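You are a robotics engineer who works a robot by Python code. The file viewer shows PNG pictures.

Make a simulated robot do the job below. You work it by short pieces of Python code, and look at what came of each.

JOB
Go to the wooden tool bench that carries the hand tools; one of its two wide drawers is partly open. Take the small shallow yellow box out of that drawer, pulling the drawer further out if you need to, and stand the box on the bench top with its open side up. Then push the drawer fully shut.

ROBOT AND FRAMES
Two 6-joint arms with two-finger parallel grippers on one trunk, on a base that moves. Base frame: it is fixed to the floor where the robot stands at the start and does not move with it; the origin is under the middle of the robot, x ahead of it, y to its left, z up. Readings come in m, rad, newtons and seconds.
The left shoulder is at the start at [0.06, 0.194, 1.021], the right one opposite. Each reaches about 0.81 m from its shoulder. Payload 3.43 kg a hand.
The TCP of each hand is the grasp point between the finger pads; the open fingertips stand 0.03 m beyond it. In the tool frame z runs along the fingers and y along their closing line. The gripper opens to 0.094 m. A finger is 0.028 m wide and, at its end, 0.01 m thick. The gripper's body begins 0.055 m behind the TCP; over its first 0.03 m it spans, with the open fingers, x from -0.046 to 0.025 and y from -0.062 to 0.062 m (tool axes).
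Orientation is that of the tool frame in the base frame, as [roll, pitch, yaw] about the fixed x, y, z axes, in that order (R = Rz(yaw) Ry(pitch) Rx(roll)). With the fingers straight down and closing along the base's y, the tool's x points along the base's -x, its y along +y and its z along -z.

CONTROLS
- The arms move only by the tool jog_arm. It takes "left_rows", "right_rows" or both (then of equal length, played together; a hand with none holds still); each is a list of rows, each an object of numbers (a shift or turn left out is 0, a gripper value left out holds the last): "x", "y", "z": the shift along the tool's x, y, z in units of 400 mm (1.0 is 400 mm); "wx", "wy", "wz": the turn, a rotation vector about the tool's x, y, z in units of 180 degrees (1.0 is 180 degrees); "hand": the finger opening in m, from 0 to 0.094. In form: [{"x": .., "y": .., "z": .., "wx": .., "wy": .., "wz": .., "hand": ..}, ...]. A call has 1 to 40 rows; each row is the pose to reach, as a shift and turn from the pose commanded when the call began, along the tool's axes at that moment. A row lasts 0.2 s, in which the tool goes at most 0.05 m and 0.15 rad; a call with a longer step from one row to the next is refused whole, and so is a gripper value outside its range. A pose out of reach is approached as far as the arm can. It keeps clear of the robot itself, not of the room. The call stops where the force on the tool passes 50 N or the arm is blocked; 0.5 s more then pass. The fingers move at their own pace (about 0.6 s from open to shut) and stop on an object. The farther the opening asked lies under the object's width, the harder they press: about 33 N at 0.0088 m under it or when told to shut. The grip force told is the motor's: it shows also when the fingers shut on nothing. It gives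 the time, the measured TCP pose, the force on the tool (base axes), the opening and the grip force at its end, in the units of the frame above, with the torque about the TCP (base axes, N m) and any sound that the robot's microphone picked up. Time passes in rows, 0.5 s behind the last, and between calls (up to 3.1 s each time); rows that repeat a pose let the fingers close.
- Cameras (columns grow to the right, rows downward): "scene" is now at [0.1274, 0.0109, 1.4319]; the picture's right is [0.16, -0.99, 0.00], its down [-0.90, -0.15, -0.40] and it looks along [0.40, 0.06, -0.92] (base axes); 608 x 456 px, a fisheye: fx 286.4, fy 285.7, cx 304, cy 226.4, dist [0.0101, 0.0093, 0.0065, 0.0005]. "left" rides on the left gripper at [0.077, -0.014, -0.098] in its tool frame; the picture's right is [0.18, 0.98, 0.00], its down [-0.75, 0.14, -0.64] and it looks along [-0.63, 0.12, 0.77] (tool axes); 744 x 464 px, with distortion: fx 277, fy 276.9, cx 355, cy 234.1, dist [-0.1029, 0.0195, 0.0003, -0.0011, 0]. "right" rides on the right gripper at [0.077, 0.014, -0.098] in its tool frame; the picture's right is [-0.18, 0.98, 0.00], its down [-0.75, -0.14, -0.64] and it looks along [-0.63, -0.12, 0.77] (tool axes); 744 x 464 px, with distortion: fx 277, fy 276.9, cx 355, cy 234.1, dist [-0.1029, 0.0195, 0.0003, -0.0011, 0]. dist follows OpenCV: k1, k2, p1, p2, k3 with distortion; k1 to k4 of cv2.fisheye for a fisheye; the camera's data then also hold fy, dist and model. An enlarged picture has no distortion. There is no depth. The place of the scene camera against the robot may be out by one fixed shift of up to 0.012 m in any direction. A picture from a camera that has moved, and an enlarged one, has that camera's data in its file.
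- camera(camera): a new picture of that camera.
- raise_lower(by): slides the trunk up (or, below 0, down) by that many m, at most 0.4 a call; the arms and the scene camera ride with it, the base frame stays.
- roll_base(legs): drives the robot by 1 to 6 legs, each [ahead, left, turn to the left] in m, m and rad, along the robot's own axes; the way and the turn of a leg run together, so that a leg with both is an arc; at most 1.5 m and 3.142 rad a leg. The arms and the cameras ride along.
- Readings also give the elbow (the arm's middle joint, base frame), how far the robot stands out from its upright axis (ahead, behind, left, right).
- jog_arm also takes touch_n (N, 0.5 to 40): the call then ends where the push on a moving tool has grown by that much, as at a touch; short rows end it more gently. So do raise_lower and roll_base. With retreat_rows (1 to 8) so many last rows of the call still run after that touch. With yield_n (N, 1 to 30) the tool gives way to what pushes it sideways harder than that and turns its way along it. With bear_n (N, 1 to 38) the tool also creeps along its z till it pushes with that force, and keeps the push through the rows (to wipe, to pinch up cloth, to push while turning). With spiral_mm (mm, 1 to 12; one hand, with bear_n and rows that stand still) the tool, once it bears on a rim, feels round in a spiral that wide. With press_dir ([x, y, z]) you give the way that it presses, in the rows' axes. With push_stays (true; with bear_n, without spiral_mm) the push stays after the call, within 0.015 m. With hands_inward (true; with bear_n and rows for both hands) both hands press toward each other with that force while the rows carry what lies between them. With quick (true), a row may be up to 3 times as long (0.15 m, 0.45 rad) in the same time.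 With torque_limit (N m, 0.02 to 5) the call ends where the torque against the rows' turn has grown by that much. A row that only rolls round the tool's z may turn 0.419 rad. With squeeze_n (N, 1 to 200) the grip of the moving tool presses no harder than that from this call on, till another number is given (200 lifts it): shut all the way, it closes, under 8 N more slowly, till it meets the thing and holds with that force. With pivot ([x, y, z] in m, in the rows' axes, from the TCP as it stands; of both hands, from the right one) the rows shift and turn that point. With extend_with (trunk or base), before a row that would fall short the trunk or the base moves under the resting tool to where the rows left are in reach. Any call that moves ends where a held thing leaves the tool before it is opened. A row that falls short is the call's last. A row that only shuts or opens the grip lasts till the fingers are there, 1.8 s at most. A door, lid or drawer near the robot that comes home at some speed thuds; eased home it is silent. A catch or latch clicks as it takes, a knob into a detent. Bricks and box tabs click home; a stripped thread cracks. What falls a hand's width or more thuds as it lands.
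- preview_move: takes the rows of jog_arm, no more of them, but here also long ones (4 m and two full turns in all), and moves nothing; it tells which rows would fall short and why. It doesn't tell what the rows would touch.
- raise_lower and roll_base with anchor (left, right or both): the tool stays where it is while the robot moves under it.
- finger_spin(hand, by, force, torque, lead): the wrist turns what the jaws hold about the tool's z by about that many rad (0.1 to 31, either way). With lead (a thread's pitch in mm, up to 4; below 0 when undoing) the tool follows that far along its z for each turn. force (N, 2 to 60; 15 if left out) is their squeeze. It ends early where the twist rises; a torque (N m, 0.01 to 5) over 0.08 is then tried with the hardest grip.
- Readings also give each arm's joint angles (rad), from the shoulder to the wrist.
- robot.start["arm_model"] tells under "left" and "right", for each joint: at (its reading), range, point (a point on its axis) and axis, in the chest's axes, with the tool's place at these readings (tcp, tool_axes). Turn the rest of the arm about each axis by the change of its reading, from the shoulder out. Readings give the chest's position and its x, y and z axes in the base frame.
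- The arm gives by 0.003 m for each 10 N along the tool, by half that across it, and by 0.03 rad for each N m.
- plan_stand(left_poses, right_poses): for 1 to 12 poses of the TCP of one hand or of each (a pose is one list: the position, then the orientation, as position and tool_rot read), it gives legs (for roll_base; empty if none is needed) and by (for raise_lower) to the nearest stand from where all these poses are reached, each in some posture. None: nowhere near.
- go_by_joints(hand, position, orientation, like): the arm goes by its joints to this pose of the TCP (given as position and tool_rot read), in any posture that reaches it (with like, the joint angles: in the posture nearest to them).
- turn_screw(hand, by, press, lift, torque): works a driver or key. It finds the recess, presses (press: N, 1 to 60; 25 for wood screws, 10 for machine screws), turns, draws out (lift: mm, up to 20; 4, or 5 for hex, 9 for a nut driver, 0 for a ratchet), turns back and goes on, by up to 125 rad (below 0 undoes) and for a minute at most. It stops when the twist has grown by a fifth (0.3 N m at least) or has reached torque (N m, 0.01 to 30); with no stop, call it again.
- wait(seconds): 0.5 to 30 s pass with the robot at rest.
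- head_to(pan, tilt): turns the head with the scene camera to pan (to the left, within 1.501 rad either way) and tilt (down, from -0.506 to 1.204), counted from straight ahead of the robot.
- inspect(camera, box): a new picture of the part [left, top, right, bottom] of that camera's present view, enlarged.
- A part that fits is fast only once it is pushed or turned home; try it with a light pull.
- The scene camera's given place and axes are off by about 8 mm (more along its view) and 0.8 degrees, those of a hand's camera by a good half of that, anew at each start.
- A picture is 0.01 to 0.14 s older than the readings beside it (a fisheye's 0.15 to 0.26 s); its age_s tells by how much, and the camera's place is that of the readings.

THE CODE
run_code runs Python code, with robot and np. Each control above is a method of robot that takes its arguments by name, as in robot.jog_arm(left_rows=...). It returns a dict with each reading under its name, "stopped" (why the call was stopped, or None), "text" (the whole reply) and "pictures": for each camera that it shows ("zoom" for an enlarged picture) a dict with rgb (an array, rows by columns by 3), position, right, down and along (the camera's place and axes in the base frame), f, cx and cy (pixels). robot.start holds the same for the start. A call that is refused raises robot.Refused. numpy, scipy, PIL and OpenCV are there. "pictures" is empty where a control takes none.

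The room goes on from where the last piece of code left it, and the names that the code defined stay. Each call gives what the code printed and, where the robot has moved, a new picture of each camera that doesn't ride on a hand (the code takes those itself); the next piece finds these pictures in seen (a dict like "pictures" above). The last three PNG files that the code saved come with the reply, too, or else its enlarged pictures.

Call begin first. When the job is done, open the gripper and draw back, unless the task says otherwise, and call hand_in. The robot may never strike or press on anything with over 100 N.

Request:
begin()

```text
The code runs in /workdir/runs/start0.
time_s: 0.0
left_position: [0.3732, 0.183, 1.1103]
left_tool_rot: [3.141, -0.001, 3.141]
left_contact_force: [-0.7, -0.5, -0.8]
left_ft_torque: [0.01, 0.01, -0.01]
left_gripper_width: 0.0941
left_grip_force: 0.0
left_joint angles: [-0.342, 0.056, 0.0, 1.796, -0.333, 1.421, 0.414]
left_elbow: [0.1088, 0.2859, 1.3239]
right_position: [0.5267, -0.1718, 1.0885]
right_tool_rot: [3.141, 0.001, -3.14]
right_contact_force: [-1.1, 0.2, -0.4]
right_ft_torque: [-0.01, 0.02, 0.03]
right_gripper_width: 0.094
right_grip_force: 0.0
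right_joint angles: [-0.243, 0.553, 0.0, 1.154, -0.339, 1.524, 0.274]
right_elbow: [0.2518, -0.2365, 1.2744]
trunk travel left (down, up): [-0.45, 0.14]
robot x, y, heading: [0.0003, -0.0005, -0.001]
stands out: [0.573, 0.307, 0.355, 0.356]
chest position: [0.0006, 0.0012, 1.021]
chest axes: [[1.0, 0.0, -0.0001], [0.0, 1.0, 0.0], [0.0001, 0.0, 1.0]]
head pan, tilt: [0.161, 1.155]
at 0 s; pictures: scene
```

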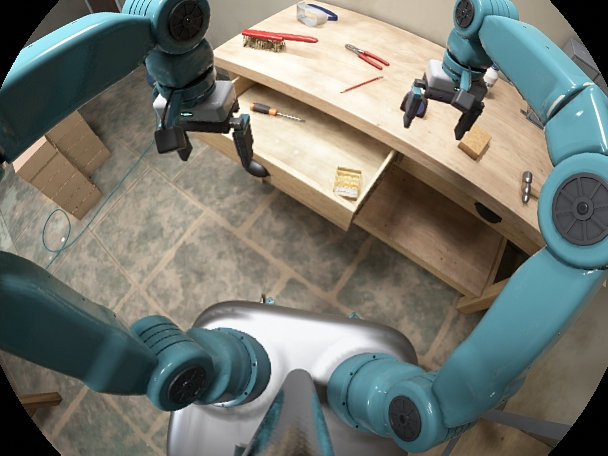

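```python
import numpy as np, cv2, json
from PIL import Image
print(robot.start.keys())
for k,v in robot.start.items():
    if k not in('pictures','text'): print(k, v)
p=robot.start['pictures']['scene']
print({k:v for k,v in p.items() if k!='rgb'})
def save(p,name,scale=1):
    im=Image.fromarray(p['rgb'])
    if scale!=1: im=im.resize((int(im.width*scale),int(im.height*scale)),Image.LANCZOS)
    im.save(name)
l=robot.camera(camera='left'); r=robot.camera(camera='right')
save(l['pictures']['left'],'l.png');save(r['pictures']['right'],'r.png')
z=robot.inspect(camera='scene',box=[190,30,450,250])
save(z['pictures']['zoom'],'z.png')
print(z['text'])
```

```text
dict_keys(['stopped', 'text', 'time_s', 'left_position', 'left_tool_rot', 'left_contact_force', 'left_ft_torque', 'left_gripper_width', 'left_grip_force', 'left_joint angles', 'left_elbow', 'right_position', 'right_tool_rot', 'right_contact_force', 'right_ft_torque', 'right_gripper_width', 'right_grip_force', 'right_joint angles', 'right_elbow', 'trunk travel left (down, up)', 'robot x, y, heading', 'stands out', 'chest position', 'chest axes', 'head pan, tilt', 'pictures', 'arm_model'])
stopped None
time_s 0.0
left_position [0.3732, 0.183, 1.1103]
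left_tool_rot [3.141, -0.001, 3.141]
left_contact_force [-0.7, -0.5, -0.8]
left_ft_torque [0.01, 0.01, -0.01]
left_gripper_width 0.0941
left_grip_force 0.0
left_joint angles [-0.342, 0.056, 0.0, 1.796, -0.333, 1.421, 0.414]
left_elbow [0.1088, 0.2859, 1.3239]
right_position [0.5267, -0.1718, 1.0885]
right_tool_rot [3.141, 0.001, -3.14]
right_contact_force [-1.1, 0.2, -0.4]
right_ft_torque [-0.01, 0.02, 0.03]
right_gripper_width 0.094
right_grip_force 0.0
right_joint angles [-0.243, 0.553, 0.0, 1.154, -0.339, 1.524, 0.274]
right_elbow [0.2518, -0.2365, 1.2744]
trunk travel left (down, up) [-0.45, 0.14]
robot x, y, heading [0.0003, -0.0005, -0.001]
stands out [0.573, 0.307, 0.355, 0.356]
chest position [0.0006, 0.0012, 1.021]
chest axes [[1.0, 0.0, -0.0001], [0.0, 1.0, 0.0], [0.0001, 0.0, 1.0]]
head pan, tilt [0.161, 1.155]
arm_model {'left': {'at': [-0.34139, 0.05533, 0.0, 1.79612, -0.33283, 1.42035, 0.41312], 'range': [[-2.25147, 2.25147], [-1.46608, 2.05949], [0.0, 0.0], [0.03491, 2.56563], [-2.86234, 2.86234], [-2.00713, 2.00713], [-3.00197, 3.00197]], 'point': [[0.0599, 0.1408, -0.1468], [0.0599, 0.1944, 0.0], [0.0649, 0.2254, 0.0903], [0.1094, 0.2863, 0.3031], [0.2001, 0.259, 0.3223], [0.3733, 0.183, 0.2936], [0.3734, 0.183, 0.2236]], 'axis': [[-0.0001, 0.3429, 0.9394], [0.3349, 0.8852, -0.3231], [0.0, 0.0, 0.0], [0.3349, 0.8852, -0.3231], [-0.9054, 0.3972, 0.1498], [0.4017, 0.9158, 0.0], [-0.0001, 0.0, 1.0]], 'slides': [False, False, False, False, False, False, False], 'tcp': [0.3734, 0.183, 0.0886], 'tool_axes': [[-1.0, 0.0003, -0.0001], [0.0003, 1.0, 0.0], [0.0001, 0.0, -1.0]]}, 'right': {'at': [-0.2426, 0.55414, 0.0, 1.15419, -0.33929, 1.52367, 0.27454], 'range': [[-2.25147, 2.25147], [-1.46608, 2.05949], [0.0, 0.0], [0.03491, 2.56563], [-2.86234, 2.86234], [-2.00713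, 2.00713], [-3.00197, 3.00197]], 'point': [[0.0599, -0.1408, -0.1468], [0.0599, -0.1944, 0.0], [0.1088, -0.2109, 0.0805], [0.2515, -0.2364, 0.2535], [0.3428, -0.2229, 0.2822], [0.5268, -0.1711, 0.2732], [0.5268, -0.1711, 0.2032]], 'axis': [[0.0001, 0.3429, -0.9394], [-0.2403, 0.9119, 0.3329], [0.0, 0.0, 0.0], [-0.2403, 0.9119, 0.3329], [0.9616, 0.2705, -0.0471], [-0.2708, 0.9626, 0.0005], [-0.0001, 0.0005, -1.0]], 'slides': [False, False, False, False, False, False, False], 'tcp': [0.5268, -0.171, 0.0682], 'tool_axes': [[-1.0, 0.0003, 0.0001], [0.0003, 1.0, 0.0005], [-0.0001, 0.0005, -1.0]]}}
{'position': array([0.1274, 0.0109, 1.4319]), 'right': array([ 0.1602, -0.9871,  0.    ]), 'down': array([-0.9035, -0.1467, -0.4027]), 'along': array([ 0.3975,  0.0645, -0.9153]), 'f': 286.4, 'cx': 304.0, 'cy': 226.4, 'fy': 285.7, 'dist': array([0.0101, 0.0093, 0.0065, 0.0005]), 'model': 'fisheye', 'age_s': 0.251}
1.81 times; it has an f, cx and cy of its own
at 0 s; pictures: l.png, r.png, z.png
```

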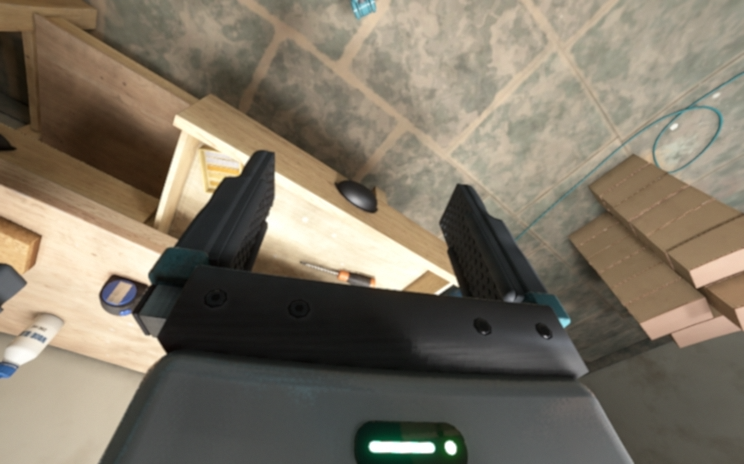

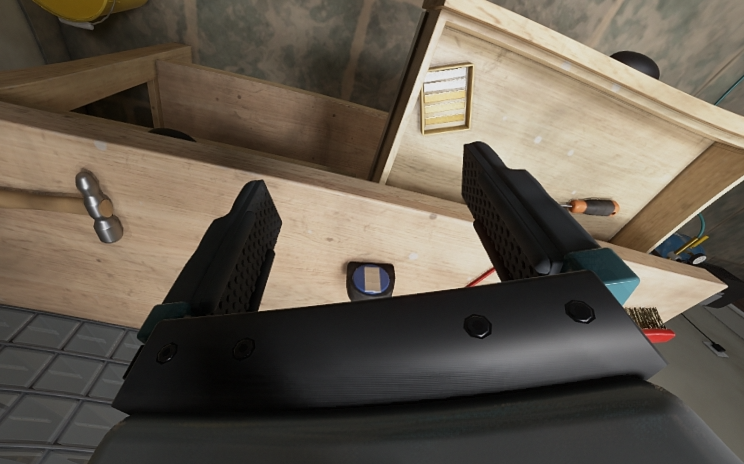

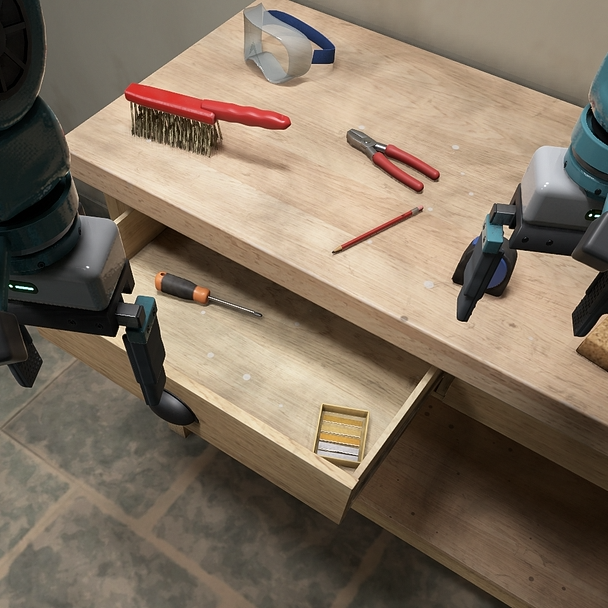

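```python
from scipy.spatial.transform import Rotation as Rot
def ray(p,u,v):
    f=p['f']; fy=p.get('fy',f); K=np.array([[f,0,p['cx']],[0,fy,p['cy']],[0,0,1.]])
    d=p.get('dist',None); pt=np.array([[[u,v]]],float)
    if d is None or len(d)==0: xy=np.array([(u-p['cx'])/f,(v-p['cy'])/fy])
    elif p.get('model')=='fisheye': xy=cv2.fisheye.undistortPoints(pt,K,np.array(d,float))[0,0]
    else: xy=cv2.undistortPointsIter(pt,K,np.array(d,float),None,None,(cv2.TERM_CRITERIA_COUNT|cv2.TERM_CRITERIA_EPS,100,1e-9))[0,0]
    r=np.array(p['right'])*xy[0]+np.array(p['down'])*xy[1]+np.array(p['along'])
    return np.array(p['position']), r/np.linalg.norm(r)
def proj(p,X):
    X=np.atleast_2d(X)-np.array(p['position']); c=np.stack([X@p['right'],X@p['down'],X@p['along']],1)
    f=p['f']; fy=p.get('fy',f); K=np.array([[f,0,p['cx']],[0,fy,p['cy']],[0,0,1.]]); d=p.get('dist',None)
    if d is None: d=np.zeros(5)
    if p.get('model')=='fisheye': return cv2.fisheye.projectPoints(c[None].astype(float),np.zeros(3),np.zeros(3),K,np.array(d,float))[0][0]
    return cv2.projectPoints(c.astype(float),np.zeros(3),np.zeros(3),K,np.array(d,float))[0][:,0]
def onz(p,u,v,z):
    o,d=ray(p,u,v); return o+d*(z-o[2])/d[2]
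def tri(*obs):
    A=np.zeros((3,3));b=np.zeros(3);rs=[ray(*o) for o in obs]
    for o,d in rs:
        M=np.eye(3)-np.outer(d,d);A+=M;b+=M@o
    X=np.linalg.solve(A,b)
    return X,[round(float(np.linalg.norm(np.cross(X-o,d))),4) for o,d in rs]
np.set_printoptions(precision=4,suppress=True)
PL=l['pictures']['left'];PR=r['pictures']['right'];PZ=z['pictures']['zoom']
print({k:v for k,v in PZ.items() if k!='rgb'})
z1=robot.inspect(camera='scene',box=[310,145,400,235])['pictures']['zoom']
z2=robot.inspect(camera='right',box=[370,0,530,160])['pictures']['zoom']
z3=robot.inspect(camera='left',box=[150,80,400,260])['pictures']['zoom']
save(z1,'z1.png');save(z2,'z2.png');save(z3,'z3.png')
```

```text
{'position': array([0.1274, 0.0109, 1.4319]), 'right': array([ 0.1602, -0.9871,  0.    ]), 'down': array([-0.9035, -0.1467, -0.4027]), 'along': array([ 0.3975,  0.0645, -0.9153]), 'f': 519.4, 'cx': 260.2, 'cy': 514.9, 'age_s': 0.251}
at 0 s; pictures: z1.png, z2.png, z3.png
```

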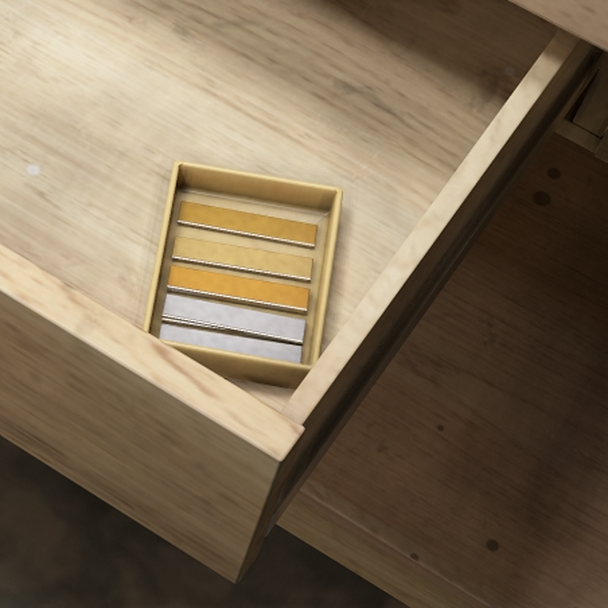

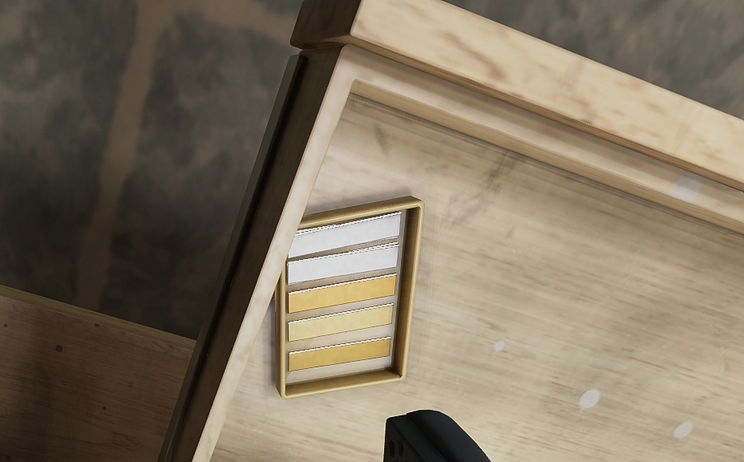

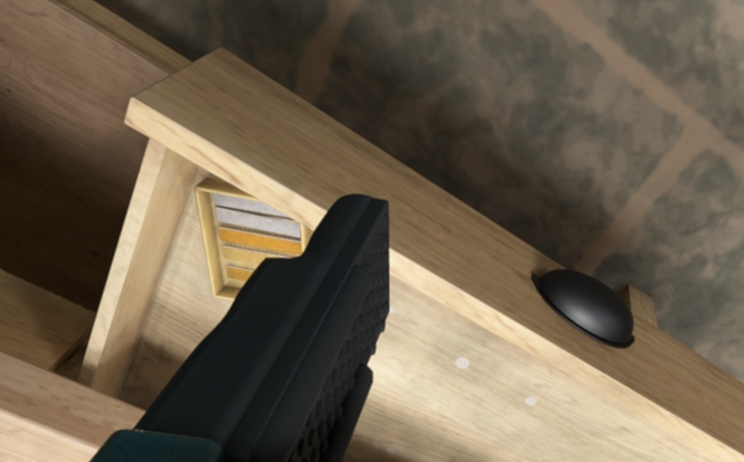

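```python
print('FR',tri((z1,342,189),(z2,281,398),(z3,216,297)))
print('FL',tri((z1,177,163),(z2,404,378)))
print('NR',tri((z1,317,366),(z3,196,186)))
print('NL',tri((z1,146,334),(z2,423,199)))
print('front top back corner',tri((z1,304,428),(z2,349,37),(z3,127,123)))
print('front top front corner',tri((z1,280,460),(z3,131,98)))
print('front bottom front corner',tri((z1,236,582),(z3,222,47)))
print('white dot',tri((z1,33,170),(z2,589,399),(z3,462,363)))
print('white dot',tri((z1,33,170),(z2,499,346)))
print('bench white dot',tri((PZ,404,319),(PR,433,216)))
print('bench white dot2',tri((PZ,428,284),(PR,451,256)))
print('screwdriver tip',tri((PZ,262,316),(PL,301,263)))
print('pencil tip',tri((PZ,333,253),(PR,467,287)))
print('handle',tri((PZ,178,412),(z3,585,307),(PR,634,62)))
```

```text
FR (array([ 0.6335, -0.0804,  0.7385]), [0.0035, 0.0015, 0.0021])
FL (array([ 0.6279, -0.0063,  0.7528]), [0.0008, 0.0008])
NR (array([ 0.5405, -0.0799,  0.7341]), [0.0024, 0.0024])
NL (array([ 0.5332, -0.0042,  0.7562]), [0.001, 0.001])
front top back corner (array([ 0.4596, -0.0643,  0.826 ]), [0.0018, 0.0013, 0.0016])
front top front corner (array([ 0.4463, -0.0581,  0.8244]), [0.0005, 0.0005])
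front bottom front corner (array([ 0.4461, -0.0579,  0.7052]), [0.001, 0.001])
white dot (array([0.6524, 0.0994, 0.7403]), [0.0474, 0.0208, 0.0298])
white dot (array([0.627 , 0.0585, 0.7333]), [0.0001, 0.0001])
bench white dot (array([ 0.6812, -0.0973,  0.8927]), [0.0008, 0.0008])
bench white dot2 (array([ 0.6469, -0.1027,  0.992 ]), [0.0073, 0.0073])
screwdriver tip (array([0.8431, 0.1235, 0.6982]), [0.0012, 0.0012])
pencil tip (array([0.9755, 0.0078, 0.7681]), [0.0205, 0.0205])
handle (array([0.5578, 0.2133, 0.7793]), [0.0071, 0.0072, 0.0028])
at 0 s; pictures: none, as the robot has not moved
```

```python
last={'r':robot.start}
def upd(res):
    last['r']=res; return res
def pose(h,res=None):
    res=res or last['r']
    return np.array(res[h+'_position']),Rot.from_euler('xyz',res[h+'_tool_rot'])
def rows_to(p0,R0,wps,step=0.03,astep=0.1,hand=None):
    rows=[];pa,Ra=p0,R0
    for pb,Rb in wps:
        pb=np.array(pb,float)
        rv=(Ra.inv()*Rb).as_rotvec()
        n=max(1,int(np.ceil(np.linalg.norm(pb-pa)/step)),int(np.ceil(np.linalg.norm(rv)/astep)))
        for i in range(1,n+1):
            t=i/n;p=pa+(pb-pa)*t;R=Ra*Rot.from_rotvec(rv*t)
            s=R0.inv().apply(p-p0)/0.4;w=(R0.inv()*R).as_rotvec()/np.pi
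            row=dict(x=float(s[0]),y=float(s[1]),z=float(s[2]),wx=float(w[0]),wy=float(w[1]),wz=float(w[2]))
            if hand is not None: row['hand']=float(hand)
            rows.append(row)
        pa,Ra=pb,Rb
    return rows
def brief(res,h):
    print('stopped',res['stopped'],'t',res.get('time_s'),'| pos',res[h+'_position'],'rot',res[h+'_tool_rot'],'F',res[h+'_contact_force'],'T',res[h+'_ft_torque'],'w',res[h+'_gripper_width'],'g',res[h+'_grip_force'],'q',res[h+'_joint angles'],'elbow',res[h+'_elbow'], 'chest',res['chest position'])
    for ln in res['text'].split('\n'):
        if any(k in ln.lower() for k in('sound','heard','short','thud','click','blocked','touch')): print('   >>',ln)
def move(h,p,R=None,step=0.03,astep=0.1,hand=None,via=(),hold=0,**kw):
    p0,R0=pose(h)
    if R is None: R=R0
    rows=rows_to(p0,R0,list(via)+[(p,R)],step,astep,hand)
    rows+= [rows[-1]]*hold
    res=upd(robot.jog_arm(**{h+'_rows':rows},**kw)); brief(res,h); return res
def preview(h,p,R=None,via=(),step=0.04,astep=0.14):
    p0,R0=pose(h)
    if R is None: R=R0
    res=robot.preview_move(**{h+'_rows':rows_to(p0,R0,list(via)+[(p,R)],step,astep)}); print(res['text']); return res
def down(yaw_deg): return Rot.from_euler('z',yaw_deg,degrees=True)*Rot.from_euler('xyz',[np.pi,0,np.pi])
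def cam(c,name=None,scale=1):
    p=robot.camera(camera=c)['pictures'][c]
    if name: save(p,name,scale)
    return p
def zoom(c,box,name=None):
    p=robot.inspect(camera=c,box=[int(b) for b in box])['pictures']['zoom']
    if name: save(p,name)
    return p
for nm,(u,v) in dict(edgeL=(68,150),edge2=(440,345),edge3=(600,423),pencil_tip=(333,253),pencil_end=(421,209),tape=(485,285),pliers=(390,165),brushR=(288,135),brushM=(210,155)).items():
    print(nm,onz(PZ,u,v,0.893))
preview('right',[0.53,-0.05,1.02],down(0))
res=move('right',[0.53,-0.05,1.02],down(0))
print(res['text'])
A=cam('right','a.png')
```

```text
edgeL [0.9565 0.465  0.893 ]
edge2 [ 0.6422 -0.1467  0.893 ]
edge3 [ 0.5502 -0.3437  0.893 ]
pencil_tip [0.7898 0.011  0.893 ]
pencil_end [ 0.9056 -0.112   0.893 ]
tape [ 0.7611 -0.2068  0.893 ]
pliers [ 1.0028 -0.0588  0.893 ]
brushR [1.0536 0.1142 0.893 ]
brushM [0.9812 0.2324 0.893 ]
every row is in reach
stopped None t 1.6 | pos [0.5298, -0.0488, 1.0197] rot [3.141, 0.001, -3.14] F [-0.4, 0.0, 0.6] T [0.0, 0.03, -0.03] w 0.094 g 0.1 q [-0.417, 0.733, 0.0, 1.218, -0.328, 1.349, 0.515] elbow [0.2801, -0.1788, 1.2509] chest [0.0004, 0.0008, 1.021]
time_s: 1.6
left_position: [0.3731, 0.1825, 1.1104]
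left_tool_rot: [3.141, -0.001, 3.141]
left_contact_force: [0.0, -0.1, 0.3]
left_ft_torque: [0.02, 0.0, 0.02]
left_gripper_width: 0.0941
left_grip_force: 0.0
left_joint angles: [-0.342, 0.056, 0.0, 1.796, -0.333, 1.421, 0.414]
left_elbow: [0.1088, 0.2859, 1.3239]
right_position: [0.5298, -0.0488, 1.0197]
right_tool_rot: [3.141, 0.001, -3.14]
right_contact_force: [-0.4, 0.0, 0.6]
right_ft_torque: [0.0, 0.03, -0.03]
right_gripper_width: 0.094
right_grip_force: 0.1
right_joint angles: [-0.417, 0.733, 0.0, 1.218, -0.328, 1.349, 0.515]
right_elbow: [0.2801, -0.1788, 1.2509]
right joints allow a turn about the tool's z of: [2.443, -3.491]
trunk travel left (down, up): [-0.45, 0.14]
robot x, y, heading: [0.0003, -0.0005, -0.001]
stands out: [0.578, 0.307, 0.355, 0.356]
chest position: [0.0004, 0.0008, 1.021]
chest axes: [[1.0, 0.0, 0.0001], [0.0, 1.0, 0.0004], [-0.0001, -0.0004, 1.0]]
head pan, tilt: [0.161, 1.157]
at 2 s; pictures: scene, a.png
```

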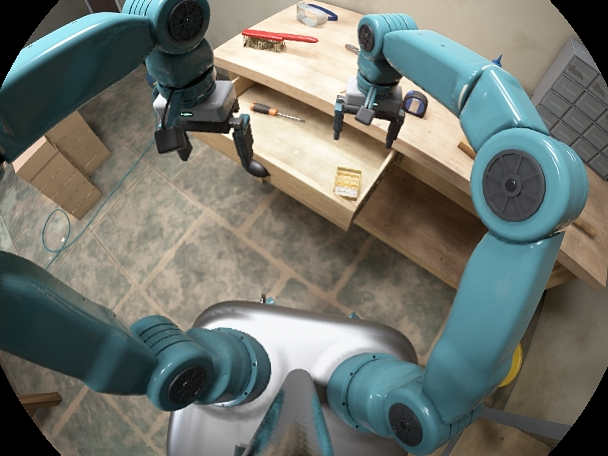

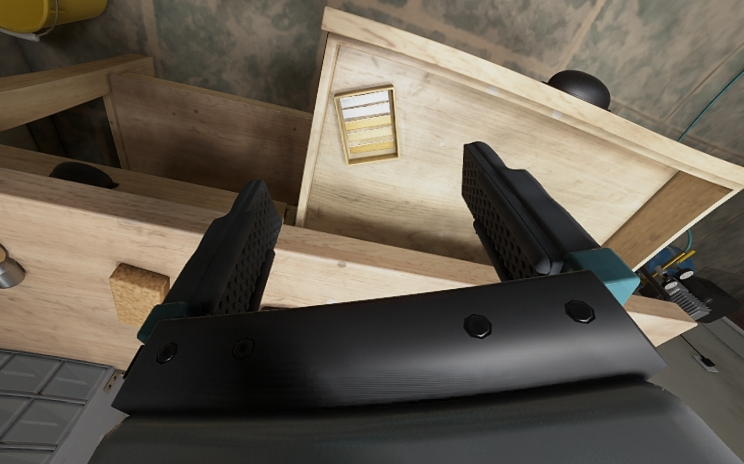

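```python
A1=zoom('right',[290,0,450,180],'a1.png')
res=move('right',[0.53,0.04,0.98],down(0))
B=cam('right','b.png')
uv=proj(B,[0.585,-0.04,0.745])[0];print(uv)
B1=zoom('right',[uv[0]-90,max(0,uv[1]-110),uv[0]+90,uv[1]+70],'b1.png')
```

```text
stopped None t 2.9 | pos [0.5298, 0.0393, 0.9798] rot [3.141, 0.001, -3.14] F [-0.2, 0.0, -0.1] T [0.04, 0.01, 0.02] w 0.094 g 0.1 q [-0.532, 0.93, 0.0, 1.086, -0.311, 1.323, 0.639] elbow [0.2956, -0.1209, 1.2186] chest [0.0003, 0.0, 1.0219]
[302.4749 154.9677]
at 3 s; pictures: scene, a1.png, b.png, b1.png
```

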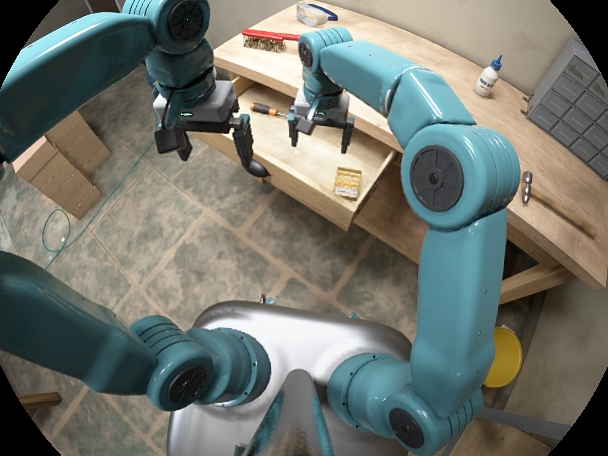

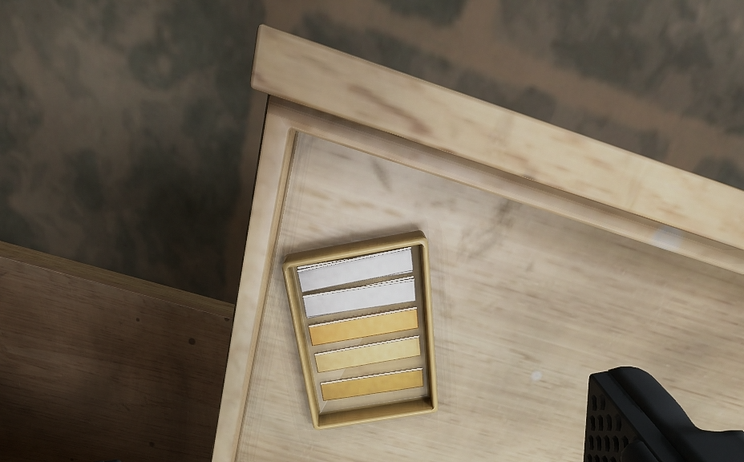

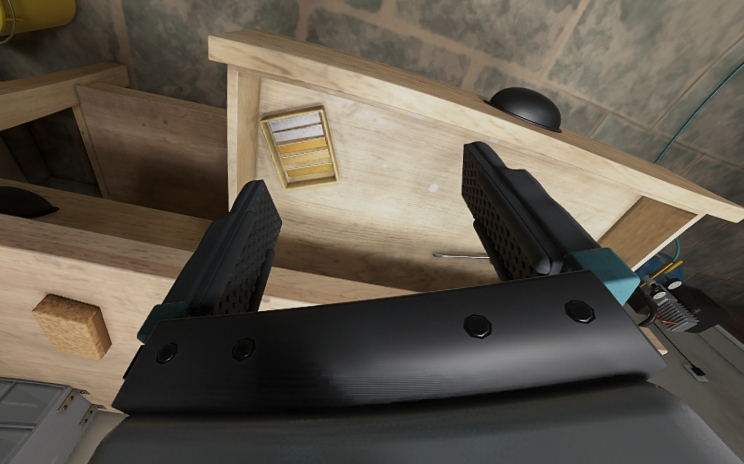

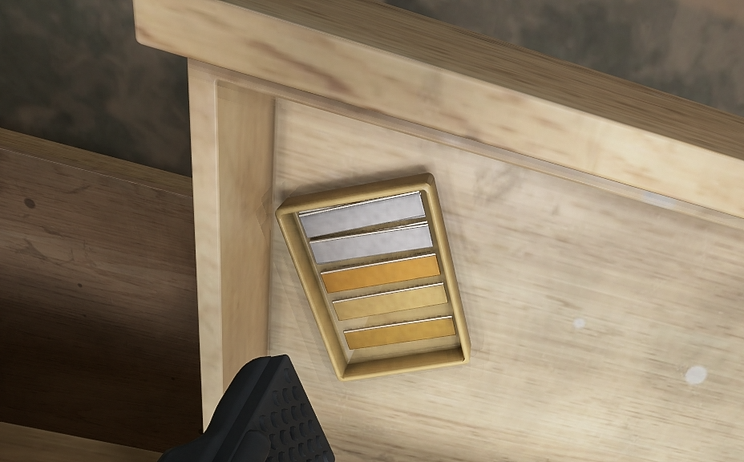

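```python
C={}
C['NR']=tri((A1,283,264),(B1,277,210))
C['NL']=tri((A1,427,239),(B1,435,182),(z2,424,200))
C['FL']=tri((A1,437,410),(B1,470,362),(z2,405,378))
C['FR']=tri((A1,315,429),(B1,340,380),(z2,280,399))
for k,v in C.items():print(k,v)
print('dot small',tri((A1,537,376),(B1,579,323),(z2,499,346),(z1,33,170)))
print('dot small',tri((A1,537,376),(B1,579,323),(z2,499,346)))
print('dot big',tri((B1,695,375),(z2,589,399)))
print('front top back corner',tri((A1,251,88),(B1,136,41),(z2,349,37)))
print('side inner top corner',tri((A1,290,127),(B1,216,80),(z2,354,80)))
print('side outer top corner',tri((A1,270,96),(B1,188,59),(z2,343,46)))
print('front top L',tri((A,744,183),(B,744,210)))
print('handle',tri((A,578,82),(B,526,101)))
print('sponge',tri((A,117,263),(B,47,294)), tri((A,169,276),(B,100,307)))
zb=0.745
cs={k:np.mean([onz(A1,*a,zb),onz(B1,*b,zb)],0) for k,a,b in [('NR',(283,264),(277,210)),('NL',(427,239),(435,182)),('FL',(437,410),(470,362)),('FR',(315,429),(340,380))]}
print(cs)
for a,b in [('NR','NL'),('FR','FL'),('NR','FR'),('NL','FL')]:
    d=C[b][0]-C[a][0];d2=cs[b]-cs[a];print(a,b,np.linalg.norm(d),np.degrees(np.arctan2(d[1],d[0])),np.linalg.norm(d2),np.degrees(np.arctan2(d2[1],d2[0])))
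```

```text
NR (array([ 0.5336, -0.0779,  0.7427]), [0.0, 0.0])
NL (array([0.5363, 0.0009, 0.7397]), [0.001, 0.0005, 0.0005])
FL (array([ 0.6315, -0.0028,  0.7458]), [0.0004, 0.0003, 0.0001])
FR (array([ 0.6311, -0.0805,  0.743 ]), [0.0002, 0.0003, 0.0003])
dot small (array([0.6277, 0.0603, 0.731 ]), [0.0009, 0.0015, 0.0006, 0.0018])
dot small (array([0.6294, 0.0619, 0.7265]), [0.0003, 0.0004, 0.0003])
dot big (array([0.6767, 0.1276, 0.7264]), [0.0002, 0.0002])
front top back corner (array([ 0.4571, -0.0657,  0.8314]), [0.0002, 0.0009, 0.0011])
side inner top corner (array([ 0.4725, -0.0563,  0.8057]), [0.0006, 0.0001, 0.0006])
side outer top corner (array([ 0.4622, -0.0618,  0.8084]), [0.0013, 0.0024, 0.0012])
front top L (array([0.684 , 0.4391, 0.8494]), [0.0137, 0.0137])
handle (array([0.5603, 0.2302, 0.7543]), [0.0007, 0.0007])
sponge (array([ 0.639 , -0.3898,  0.8819]), [0.0008, 0.0008]) (array([ 0.6711, -0.3267,  0.8851]), [0.0007, 0.0007])
{'NR': array([ 0.5331, -0.0773,  0.745 ]), 'NL': array([0.5351, 0.0009, 0.745 ]), 'FL': array([ 0.6319, -0.0029,  0.745 ]), 'FR': array([ 0.6299, -0.08  ,  0.745 ])}
NR NL 0.0789397667042786 88.04229957552533 0.07821314878185696 88.49996176045377
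FR FL 0.0777831811999165 89.67960753622657 0.07710355807566945 88.51438150816024
NR FR 0.09752806422595958 -1.545679221659775 0.09687749913072327 -1.5816744025194143
NL FL 0.09549722322748876 -2.246244049968286 0.09686603097360488 -2.2380233190376337
at 3 s; pictures: none, as the robot has not moved
```

```python
def mark(p,pts,name,scale=1,lines=()):
    im=np.ascontiguousarray(p['rgb'].copy())
    if scale!=1: im=cv2.resize(im,None,fx=scale,fy=scale,interpolation=cv2.INTER_CUBIC)
    if len(pts):
        for u,v in proj(p,np.array(pts)): cv2.circle(im,(int(round((u+.5)*scale)),int(round((v+.5)*scale))),3,(255,0,0),-1)
    for ln in lines:
        ln=np.array(ln); q=np.concatenate([np.linspace(ln[i],ln[i+1],10) for i in range(len(ln)-1)])
        uv=(proj(p,q)+.5)*scale; cv2.polylines(im,[uv.round().astype(np.int32)],False,(0,255,0),1)
    Image.fromarray(im).save(name)
p0,R0=pose('right')
tips=[p0+R0.apply([sx*0.014,sy*y,0.03]) for sx in(-1,1) for sy in(-1,1) for y in (0.047,0.057)]
Z=zoom('right',[200,100,560,320]); mark(Z,tips,'t.png',1.5)
S=zoom('scene',[270,50,380,160])
body=[[p0+R0.apply([x,y,zz]) for x,y in [(-0.046,-0.062),(-0.046,0.062),(0.025,0.062),(0.025,-0.062),(-0.046,-0.062)]] for zz in(-0.055,-0.085)]
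mark(S,tips,'s.png',1.3,body)
cam('left','l.png')
```

```text
at 3 s; pictures: t.png, s.png, l.png
```

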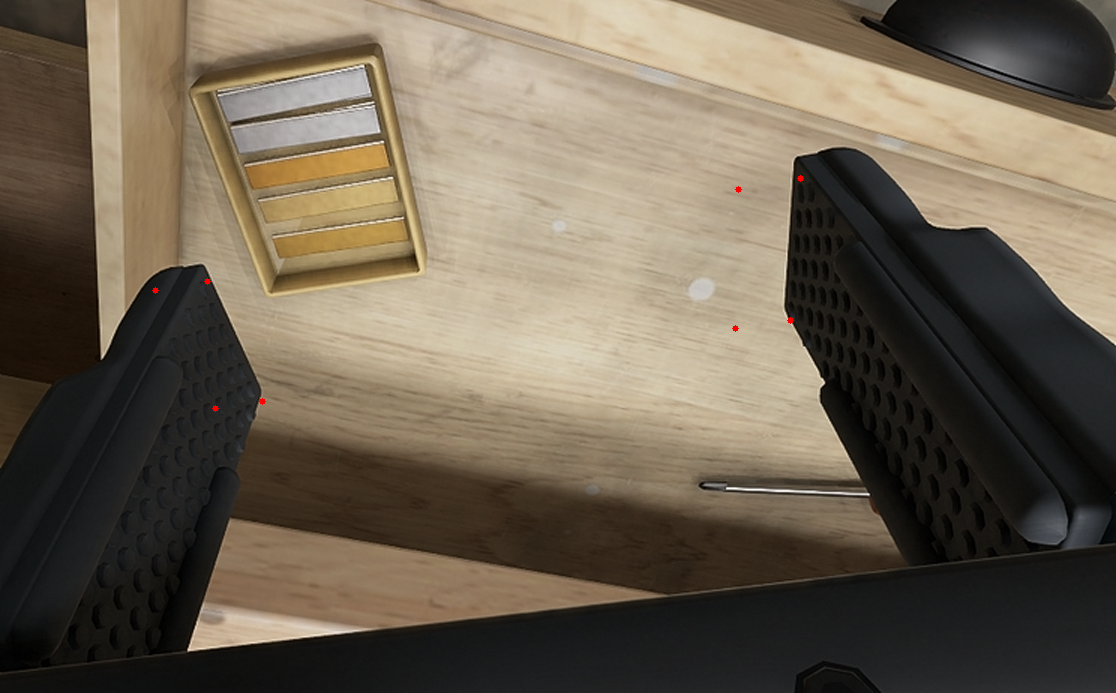

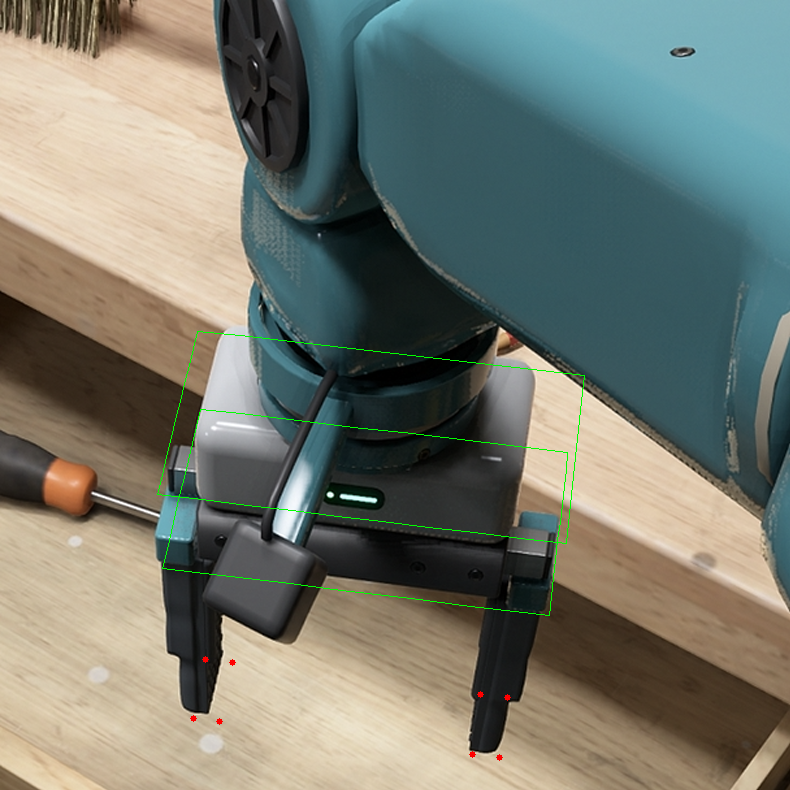

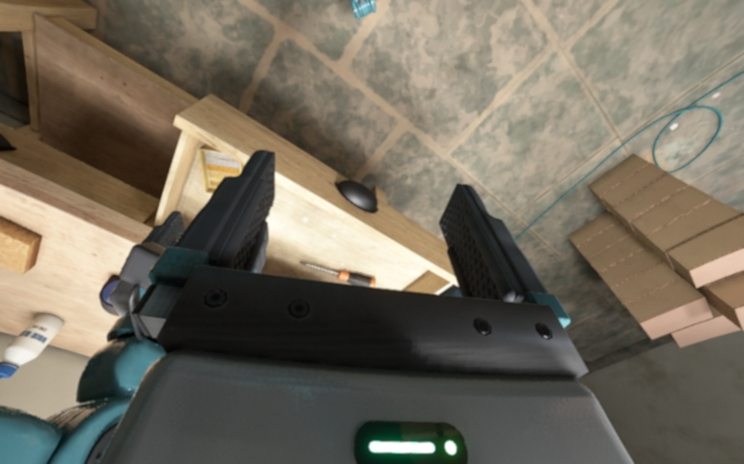

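```python
def grip(h,w,n=4,**kw):
    res=upd(robot.jog_arm(**{h+'_rows':[{'hand':w}]*n},**kw)); brief(res,h); return res
Zo=zoom('right',[230,120,510,250],'zo.png'); po=pose('right'); wo=last['r']['right_gripper_width']
res=grip('right',0.05); Zm=zoom('right',[230,120,510,250],'zm.png'); pm=pose('right'); wm=res['right_gripper_width']
res=grip('right',0.01); Zc=zoom('right',[230,120,510,250],'zc.png'); pc=pose('right'); wc=res['right_gripper_width']
res=grip('right',0.094)
```

```text
stopped None t 4.3 | pos [0.5299, 0.0398, 0.9796] rot [3.141, 0.001, -3.14] F [0.5, -0.6, 0.4] T [0.04, -0.04, 0.01] w 0.0508 g 0.0 q [-0.531, 0.93, 0.0, 1.086, -0.309, 1.323, 0.639] elbow [0.2956, -0.1209, 1.2186] chest [0.0004, 0.0004, 1.0219]
stopped None t 5.7 | pos [0.5294, 0.0395, 0.9786] rot [3.141, 0.001, -3.14] F [0.2, 0.6, 0.8] T [0.0, 0.02, 0.0] w 0.0101 g 0.1 q [-0.531, 0.929, 0.0, 1.086, -0.309, 1.321, 0.639] elbow [0.2956, -0.1209, 1.2186] chest [0.0003, 0.0001, 1.0209]
stopped None t 7.1 | pos [0.5294, 0.0395, 0.9786] rot [3.141, 0.001, -3.14] F [-0.3, -0.1, -0.4] T [-0.01, 0.02, -0.03] w 0.0939 g 0.0 q [-0.531, 0.929, 0.0, 1.086, -0.309, 1.321, 0.639] elbow [0.2956, -0.1209, 1.2186] chest [0.0003, 0.0001, 1.0209]
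at 7 s; pictures: scene, zo.png, zm.png, zc.png
```

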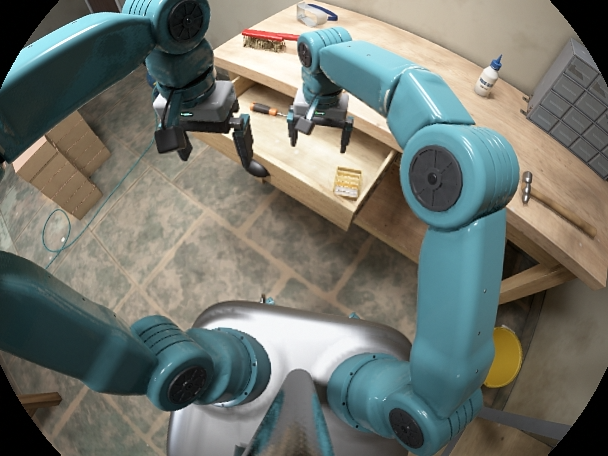

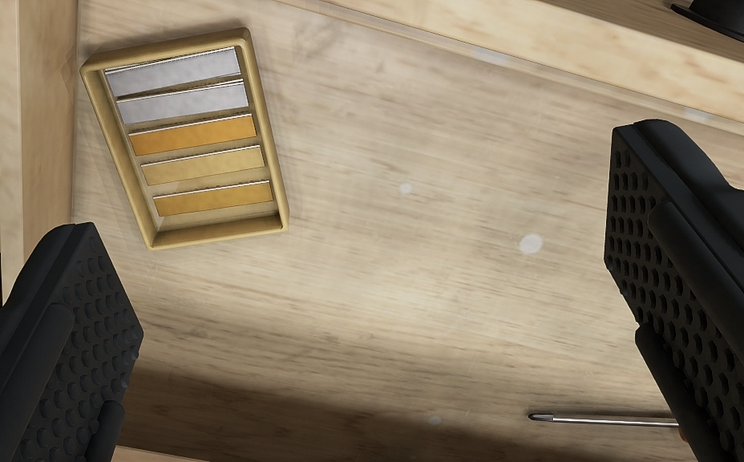

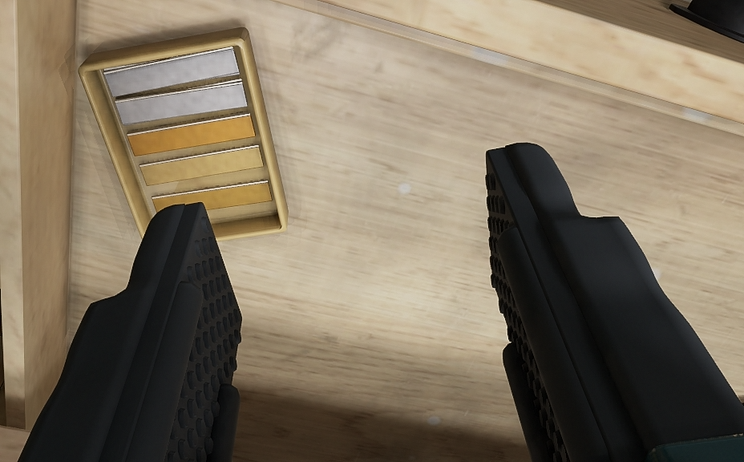

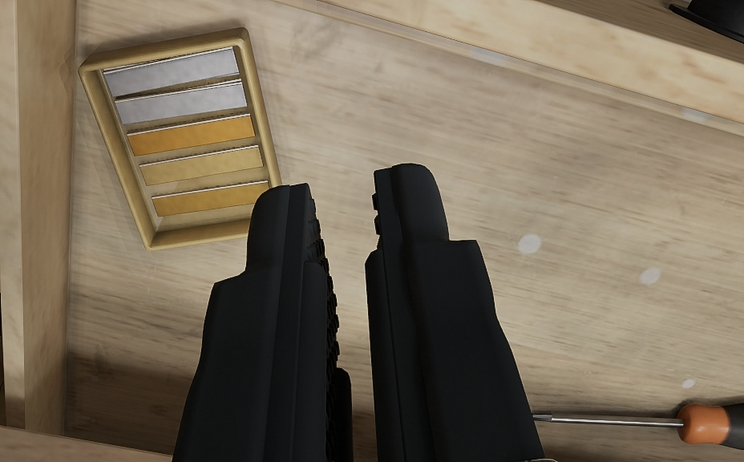

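```python
from scipy.optimize import least_squares
obsf=[(Zo,po,wo,(93,222),(613,128)),(Zm,pm,wm,(202,202),(486,151)),(Zc,pc,wc,(308,183),(374,171))]
# intersect rays in tool frame, treating the finger travel as baseline
for side,idx in((-1,3),(1,4)):
    A_=np.zeros((3,3));b_=np.zeros(3)
    for ob in obsf:
        p,(pp,RR),w=ob[:3]
        o,d=ray(p,*ob[idx]); o=RR.inv().apply(o-pp); d=RR.inv().apply(d)
        o=o-np.array([0,side*w/2,0]);M=np.eye(3)-np.outer(d,d);A_+=M;b_+=M@o
    print(side,np.linalg.solve(A_,b_))
print(po[1].inv().apply(Zo['position']-po[0]))
```

```text
-1 [0.02   0.004  0.0231]
1 [0.021  0.0059 0.0213]
[ 0.0765  0.014  -0.0975]
at 7 s; pictures: none, as the robot has not moved
```

```python
OFF=np.array([-0.0065,-0.005,0.008])
def corr(p):
    q=dict(p)
    # tool rotation from camera axes
    Ct=np.array([[-0.18,0.98,0.0],[-0.75,-0.14,-0.64],[-0.63,-0.12,0.77]]).T
    Cb=np.array([p['right'],p['down'],p['along']]).T
    Rm=Cb@np.linalg.inv(Ct)
    q['position']=np.array(p['position'])+Rm@OFF
    return q
cA1,cB1,cz2,cA,cB=map(corr,(A1,B1,z2,A,B))
w1=[onz(cA1,290,127,0.798),onz(cA1,234,462,0.798)];w2=[onz(cB1,216,80,0.798),onz(cB1,223,390,0.798)]
for w in(w1,w2):
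    d=w[1]-w[0];print(w,np.degrees(np.arctan2(d[1],d[0])))
res=move('right',[0.575,-0.045,0.90],down(-2),via=[([0.56,-0.045,0.96],down(-2))],hold=2)
D=corr(cam('right','d.png'))
D1=corr(zoom('right',[240,80,500,300],'d1.png'))
```

```text
[array([ 0.4784, -0.0613,  0.798 ]), array([ 0.6186, -0.1256,  0.798 ])] -24.641602906593196
[array([ 0.4789, -0.0613,  0.798 ]), array([ 0.5987, -0.1177,  0.798 ])] -25.22696849170299
stopped None t 9.1 | pos [0.5751, -0.0462, 0.9015] rot [3.138, -0.003, 3.106] F [-1.1, 0.0, 0.1] T [-0.01, 0.0, 0.0] w 0.0939 g 0.0 q [-0.316, 0.986, 0.0, 1.131, -0.36, 1.162, 0.522] elbow [0.3307, -0.1643, 1.1898] chest [-0.0, -0.0002, 1.0209]
at 9 s; pictures: scene, d.png, d1.png
```

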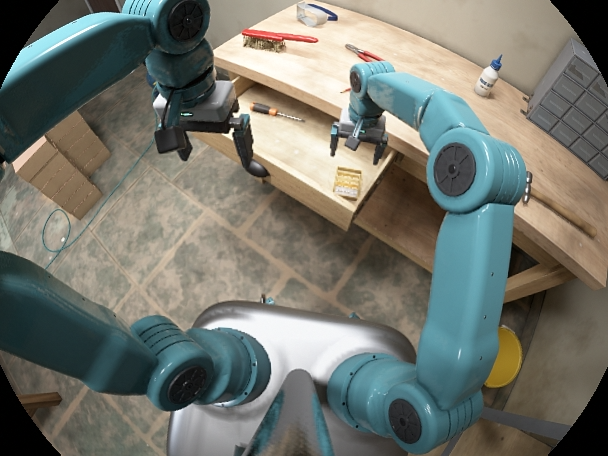

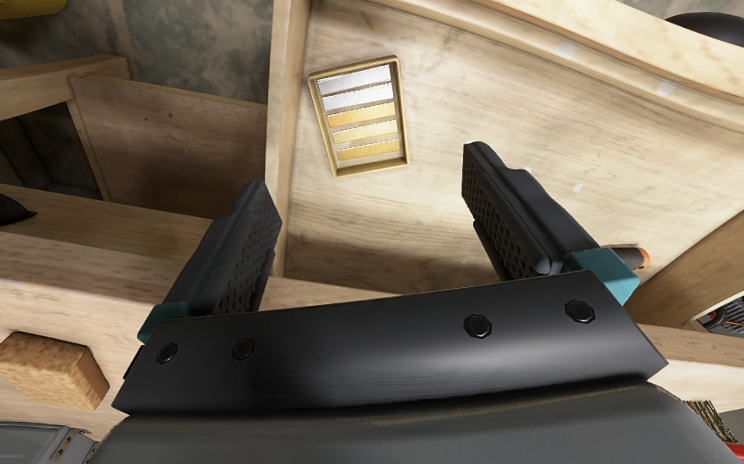

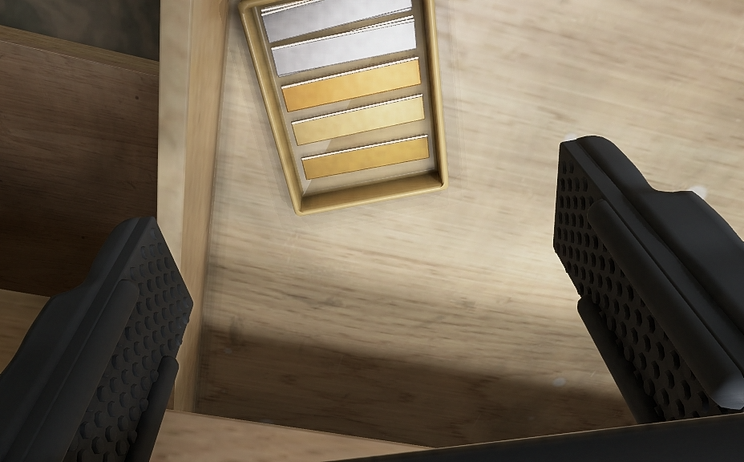

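```python
D2=corr(zoom('right',[260,30,460,200],'d2.png'))
print('FR',tri((cA1,315,429),(cB1,340,380),(cz2,280,399),(D1,297,215)))
print('FL',tri((cA1,437,410),(cB1,470,362),(cz2,405,378),(D1,448,189)))
print('NR',tri((cA1,283,264),(cB1,277,210),(D,307,77)))
print('NL',tri((cA1,427,239),(cB1,435,182),(cz2,424,200),(D,399,60)))
print('wall',onz(D1,189,0,0.798),onz(D1,183,260,0.798))
print('wall floor',onz(D1,229,20,0.718),onz(D1,207,260,0.718),onz(D1,195,400,0.718))
print('sponge top',tri((cA,117,263),(cB,47,294),(D,16,331)), tri((cA,169,276),(cB,100,307),(D,86,348)))
for zt in(0.87,0.88,0.89):
  for nm,p,pts in(('A',cA,[(20,192),(190,231),(290,250),(480,281)]),('PR',corr(PR),[(20,124),(230,163),(300,181),(450,218)])):
    print(zt,nm,[round(float(onz(p,u,v,zt)@[np.cos(np.radians(25.5)),-np.sin(np.radians(25.5)),0]),4) for u,v in pts])
E=zoom('right',[0,170,330,340],'e.png')
```

```text
FR (array([ 0.6375, -0.0855,  0.7348]), [0.0001, 0.0002, 0.0005, 0.0005])
FL (array([ 0.638 , -0.0078,  0.7379]), [0.0005, 0.0003, 0.0001, 0.0002])
NR (array([ 0.5392, -0.0822,  0.7371]), [0.0006, 0.0004, 0.0008])
NL (array([ 0.543 , -0.0042,  0.7315]), [0.0008, 0.0007, 0.0008, 0.0007])
wall [ 0.5267 -0.0855  0.798 ] [ 0.6144 -0.1247  0.798 ]
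wall floor [ 0.5462 -0.0923  0.718 ] [ 0.6623 -0.1482  0.718 ] [ 0.774  -0.2013  0.718 ]
sponge top (array([ 0.647 , -0.3968,  0.8728]), [0.0013, 0.0005, 0.001]) (array([ 0.6739, -0.3263,  0.8811]), [0.0009, 0.0012, 0.0007])
0.87 A [0.6627, 0.6707, 0.6702, 0.6632]
0.87 PR [0.6692, 0.6632, 0.6672, 0.6713]
0.88 A [0.6531, 0.6608, 0.6603, 0.6536]
0.88 PR [0.6632, 0.6574, 0.6612, 0.6652]
0.89 A [0.6435, 0.6508, 0.6504, 0.644]
0.89 PR [0.6572, 0.6516, 0.6553, 0.6592]
at 9 s; pictures: d2.png, e.png
```

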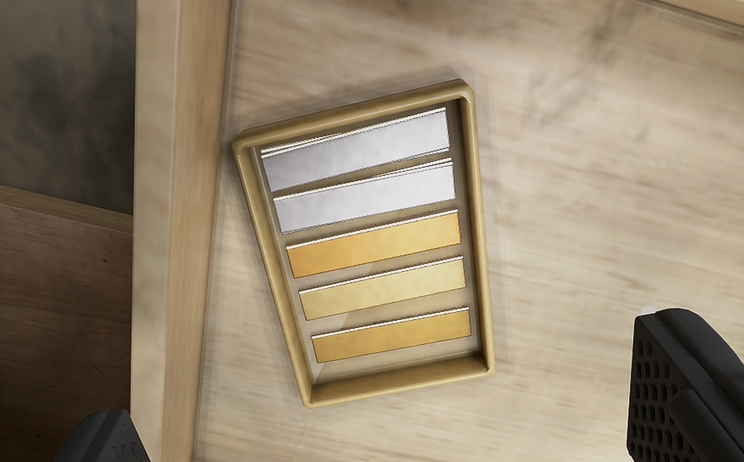

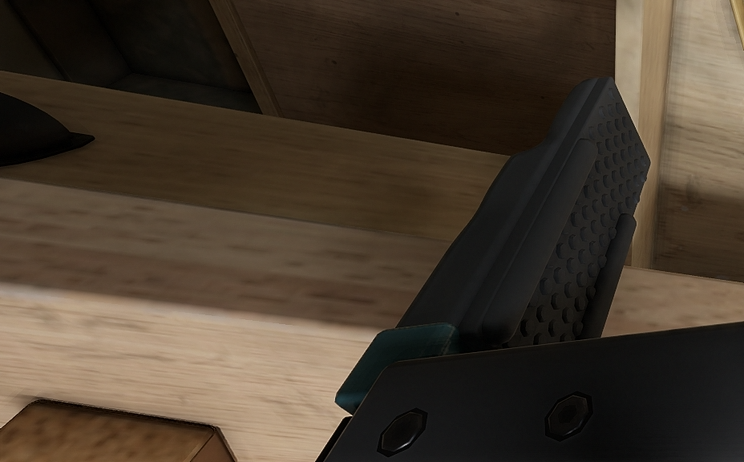

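```python
cs={k:onz(D2,*a,0.736) for k,a in dict(NR=(232,145),NL=(474,88),FL=(496,376),FR=(305,409)).items()}
print(cs); ctr=np.mean(list(cs.values()),0); print(ctr)
for a,b in [('NR','NL'),('FR','FL'),('NR','FR'),('NL','FL')]:
    d2=cs[b]-cs[a];print(a,b,np.linalg.norm(d2),np.degrees(np.arctan2(d2[1],d2[0])))
G=np.array([0.597,-0.045,0.0])
preview('right',[G[0],G[1],0.752],down(-2))
res=move('right',[G[0],G[1],0.86],down(-2),hand=0.09,hold=2)
res=move('right',[G[0],G[1],0.785],down(-2),step=0.01,touch_n=5,hold=1)
F=corr(cam('right','f.png'))
F1=corr(zoom('right',[200,30,540,290],'f1.png'))
S=zoom('scene',[300,90,420,220],'s.png')
```

```text
{'NR': array([ 0.5394, -0.0831,  0.736 ]), 'NL': array([ 0.5413, -0.0046,  0.736 ]), 'FL': array([ 0.6397, -0.0071,  0.736 ]), 'FR': array([ 0.637 , -0.0856,  0.736 ])}
[ 0.5894 -0.0451  0.736 ]
NR NL 0.07848449802771024 88.62244165483317
FR FL 0.07855589740169738 87.99036632654392
NR FR 0.09758462192400193 -1.4935478585403716
NL FL 0.0984511040522692 -1.4537564134166194
every row is in reach
stopped None t 10.4 | pos [0.5996, -0.0424, 0.8603] rot [-3.138, 0.003, 3.104] F [1.2, -0.2, -0.3] T [-0.01, -0.01, 0.0] w 0.0895 g 0.0 q [-0.284, 1.127, 0.0, 0.99, -0.375, 1.155, 0.497] elbow [0.3521, -0.15, 1.1468] chest [-0.0, -0.0, 1.0209]
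stopped None t 13.8 | pos [0.5942, -0.0484, 0.7853] rot [3.139, -0.004, 3.106] F [0.8, 0.5, 0.3] T [0.03, 0.01, 0.03] w 0.0895 g 0.1 q [-0.234, 1.223, 0.0, 1.045, -0.405, 0.997, 0.515] elbow [0.3618, -0.1531, 1.1173] chest [0.0003, -0.0, 1.0209]
at 14 s; pictures: scene, f.png, f1.png, s.png
```

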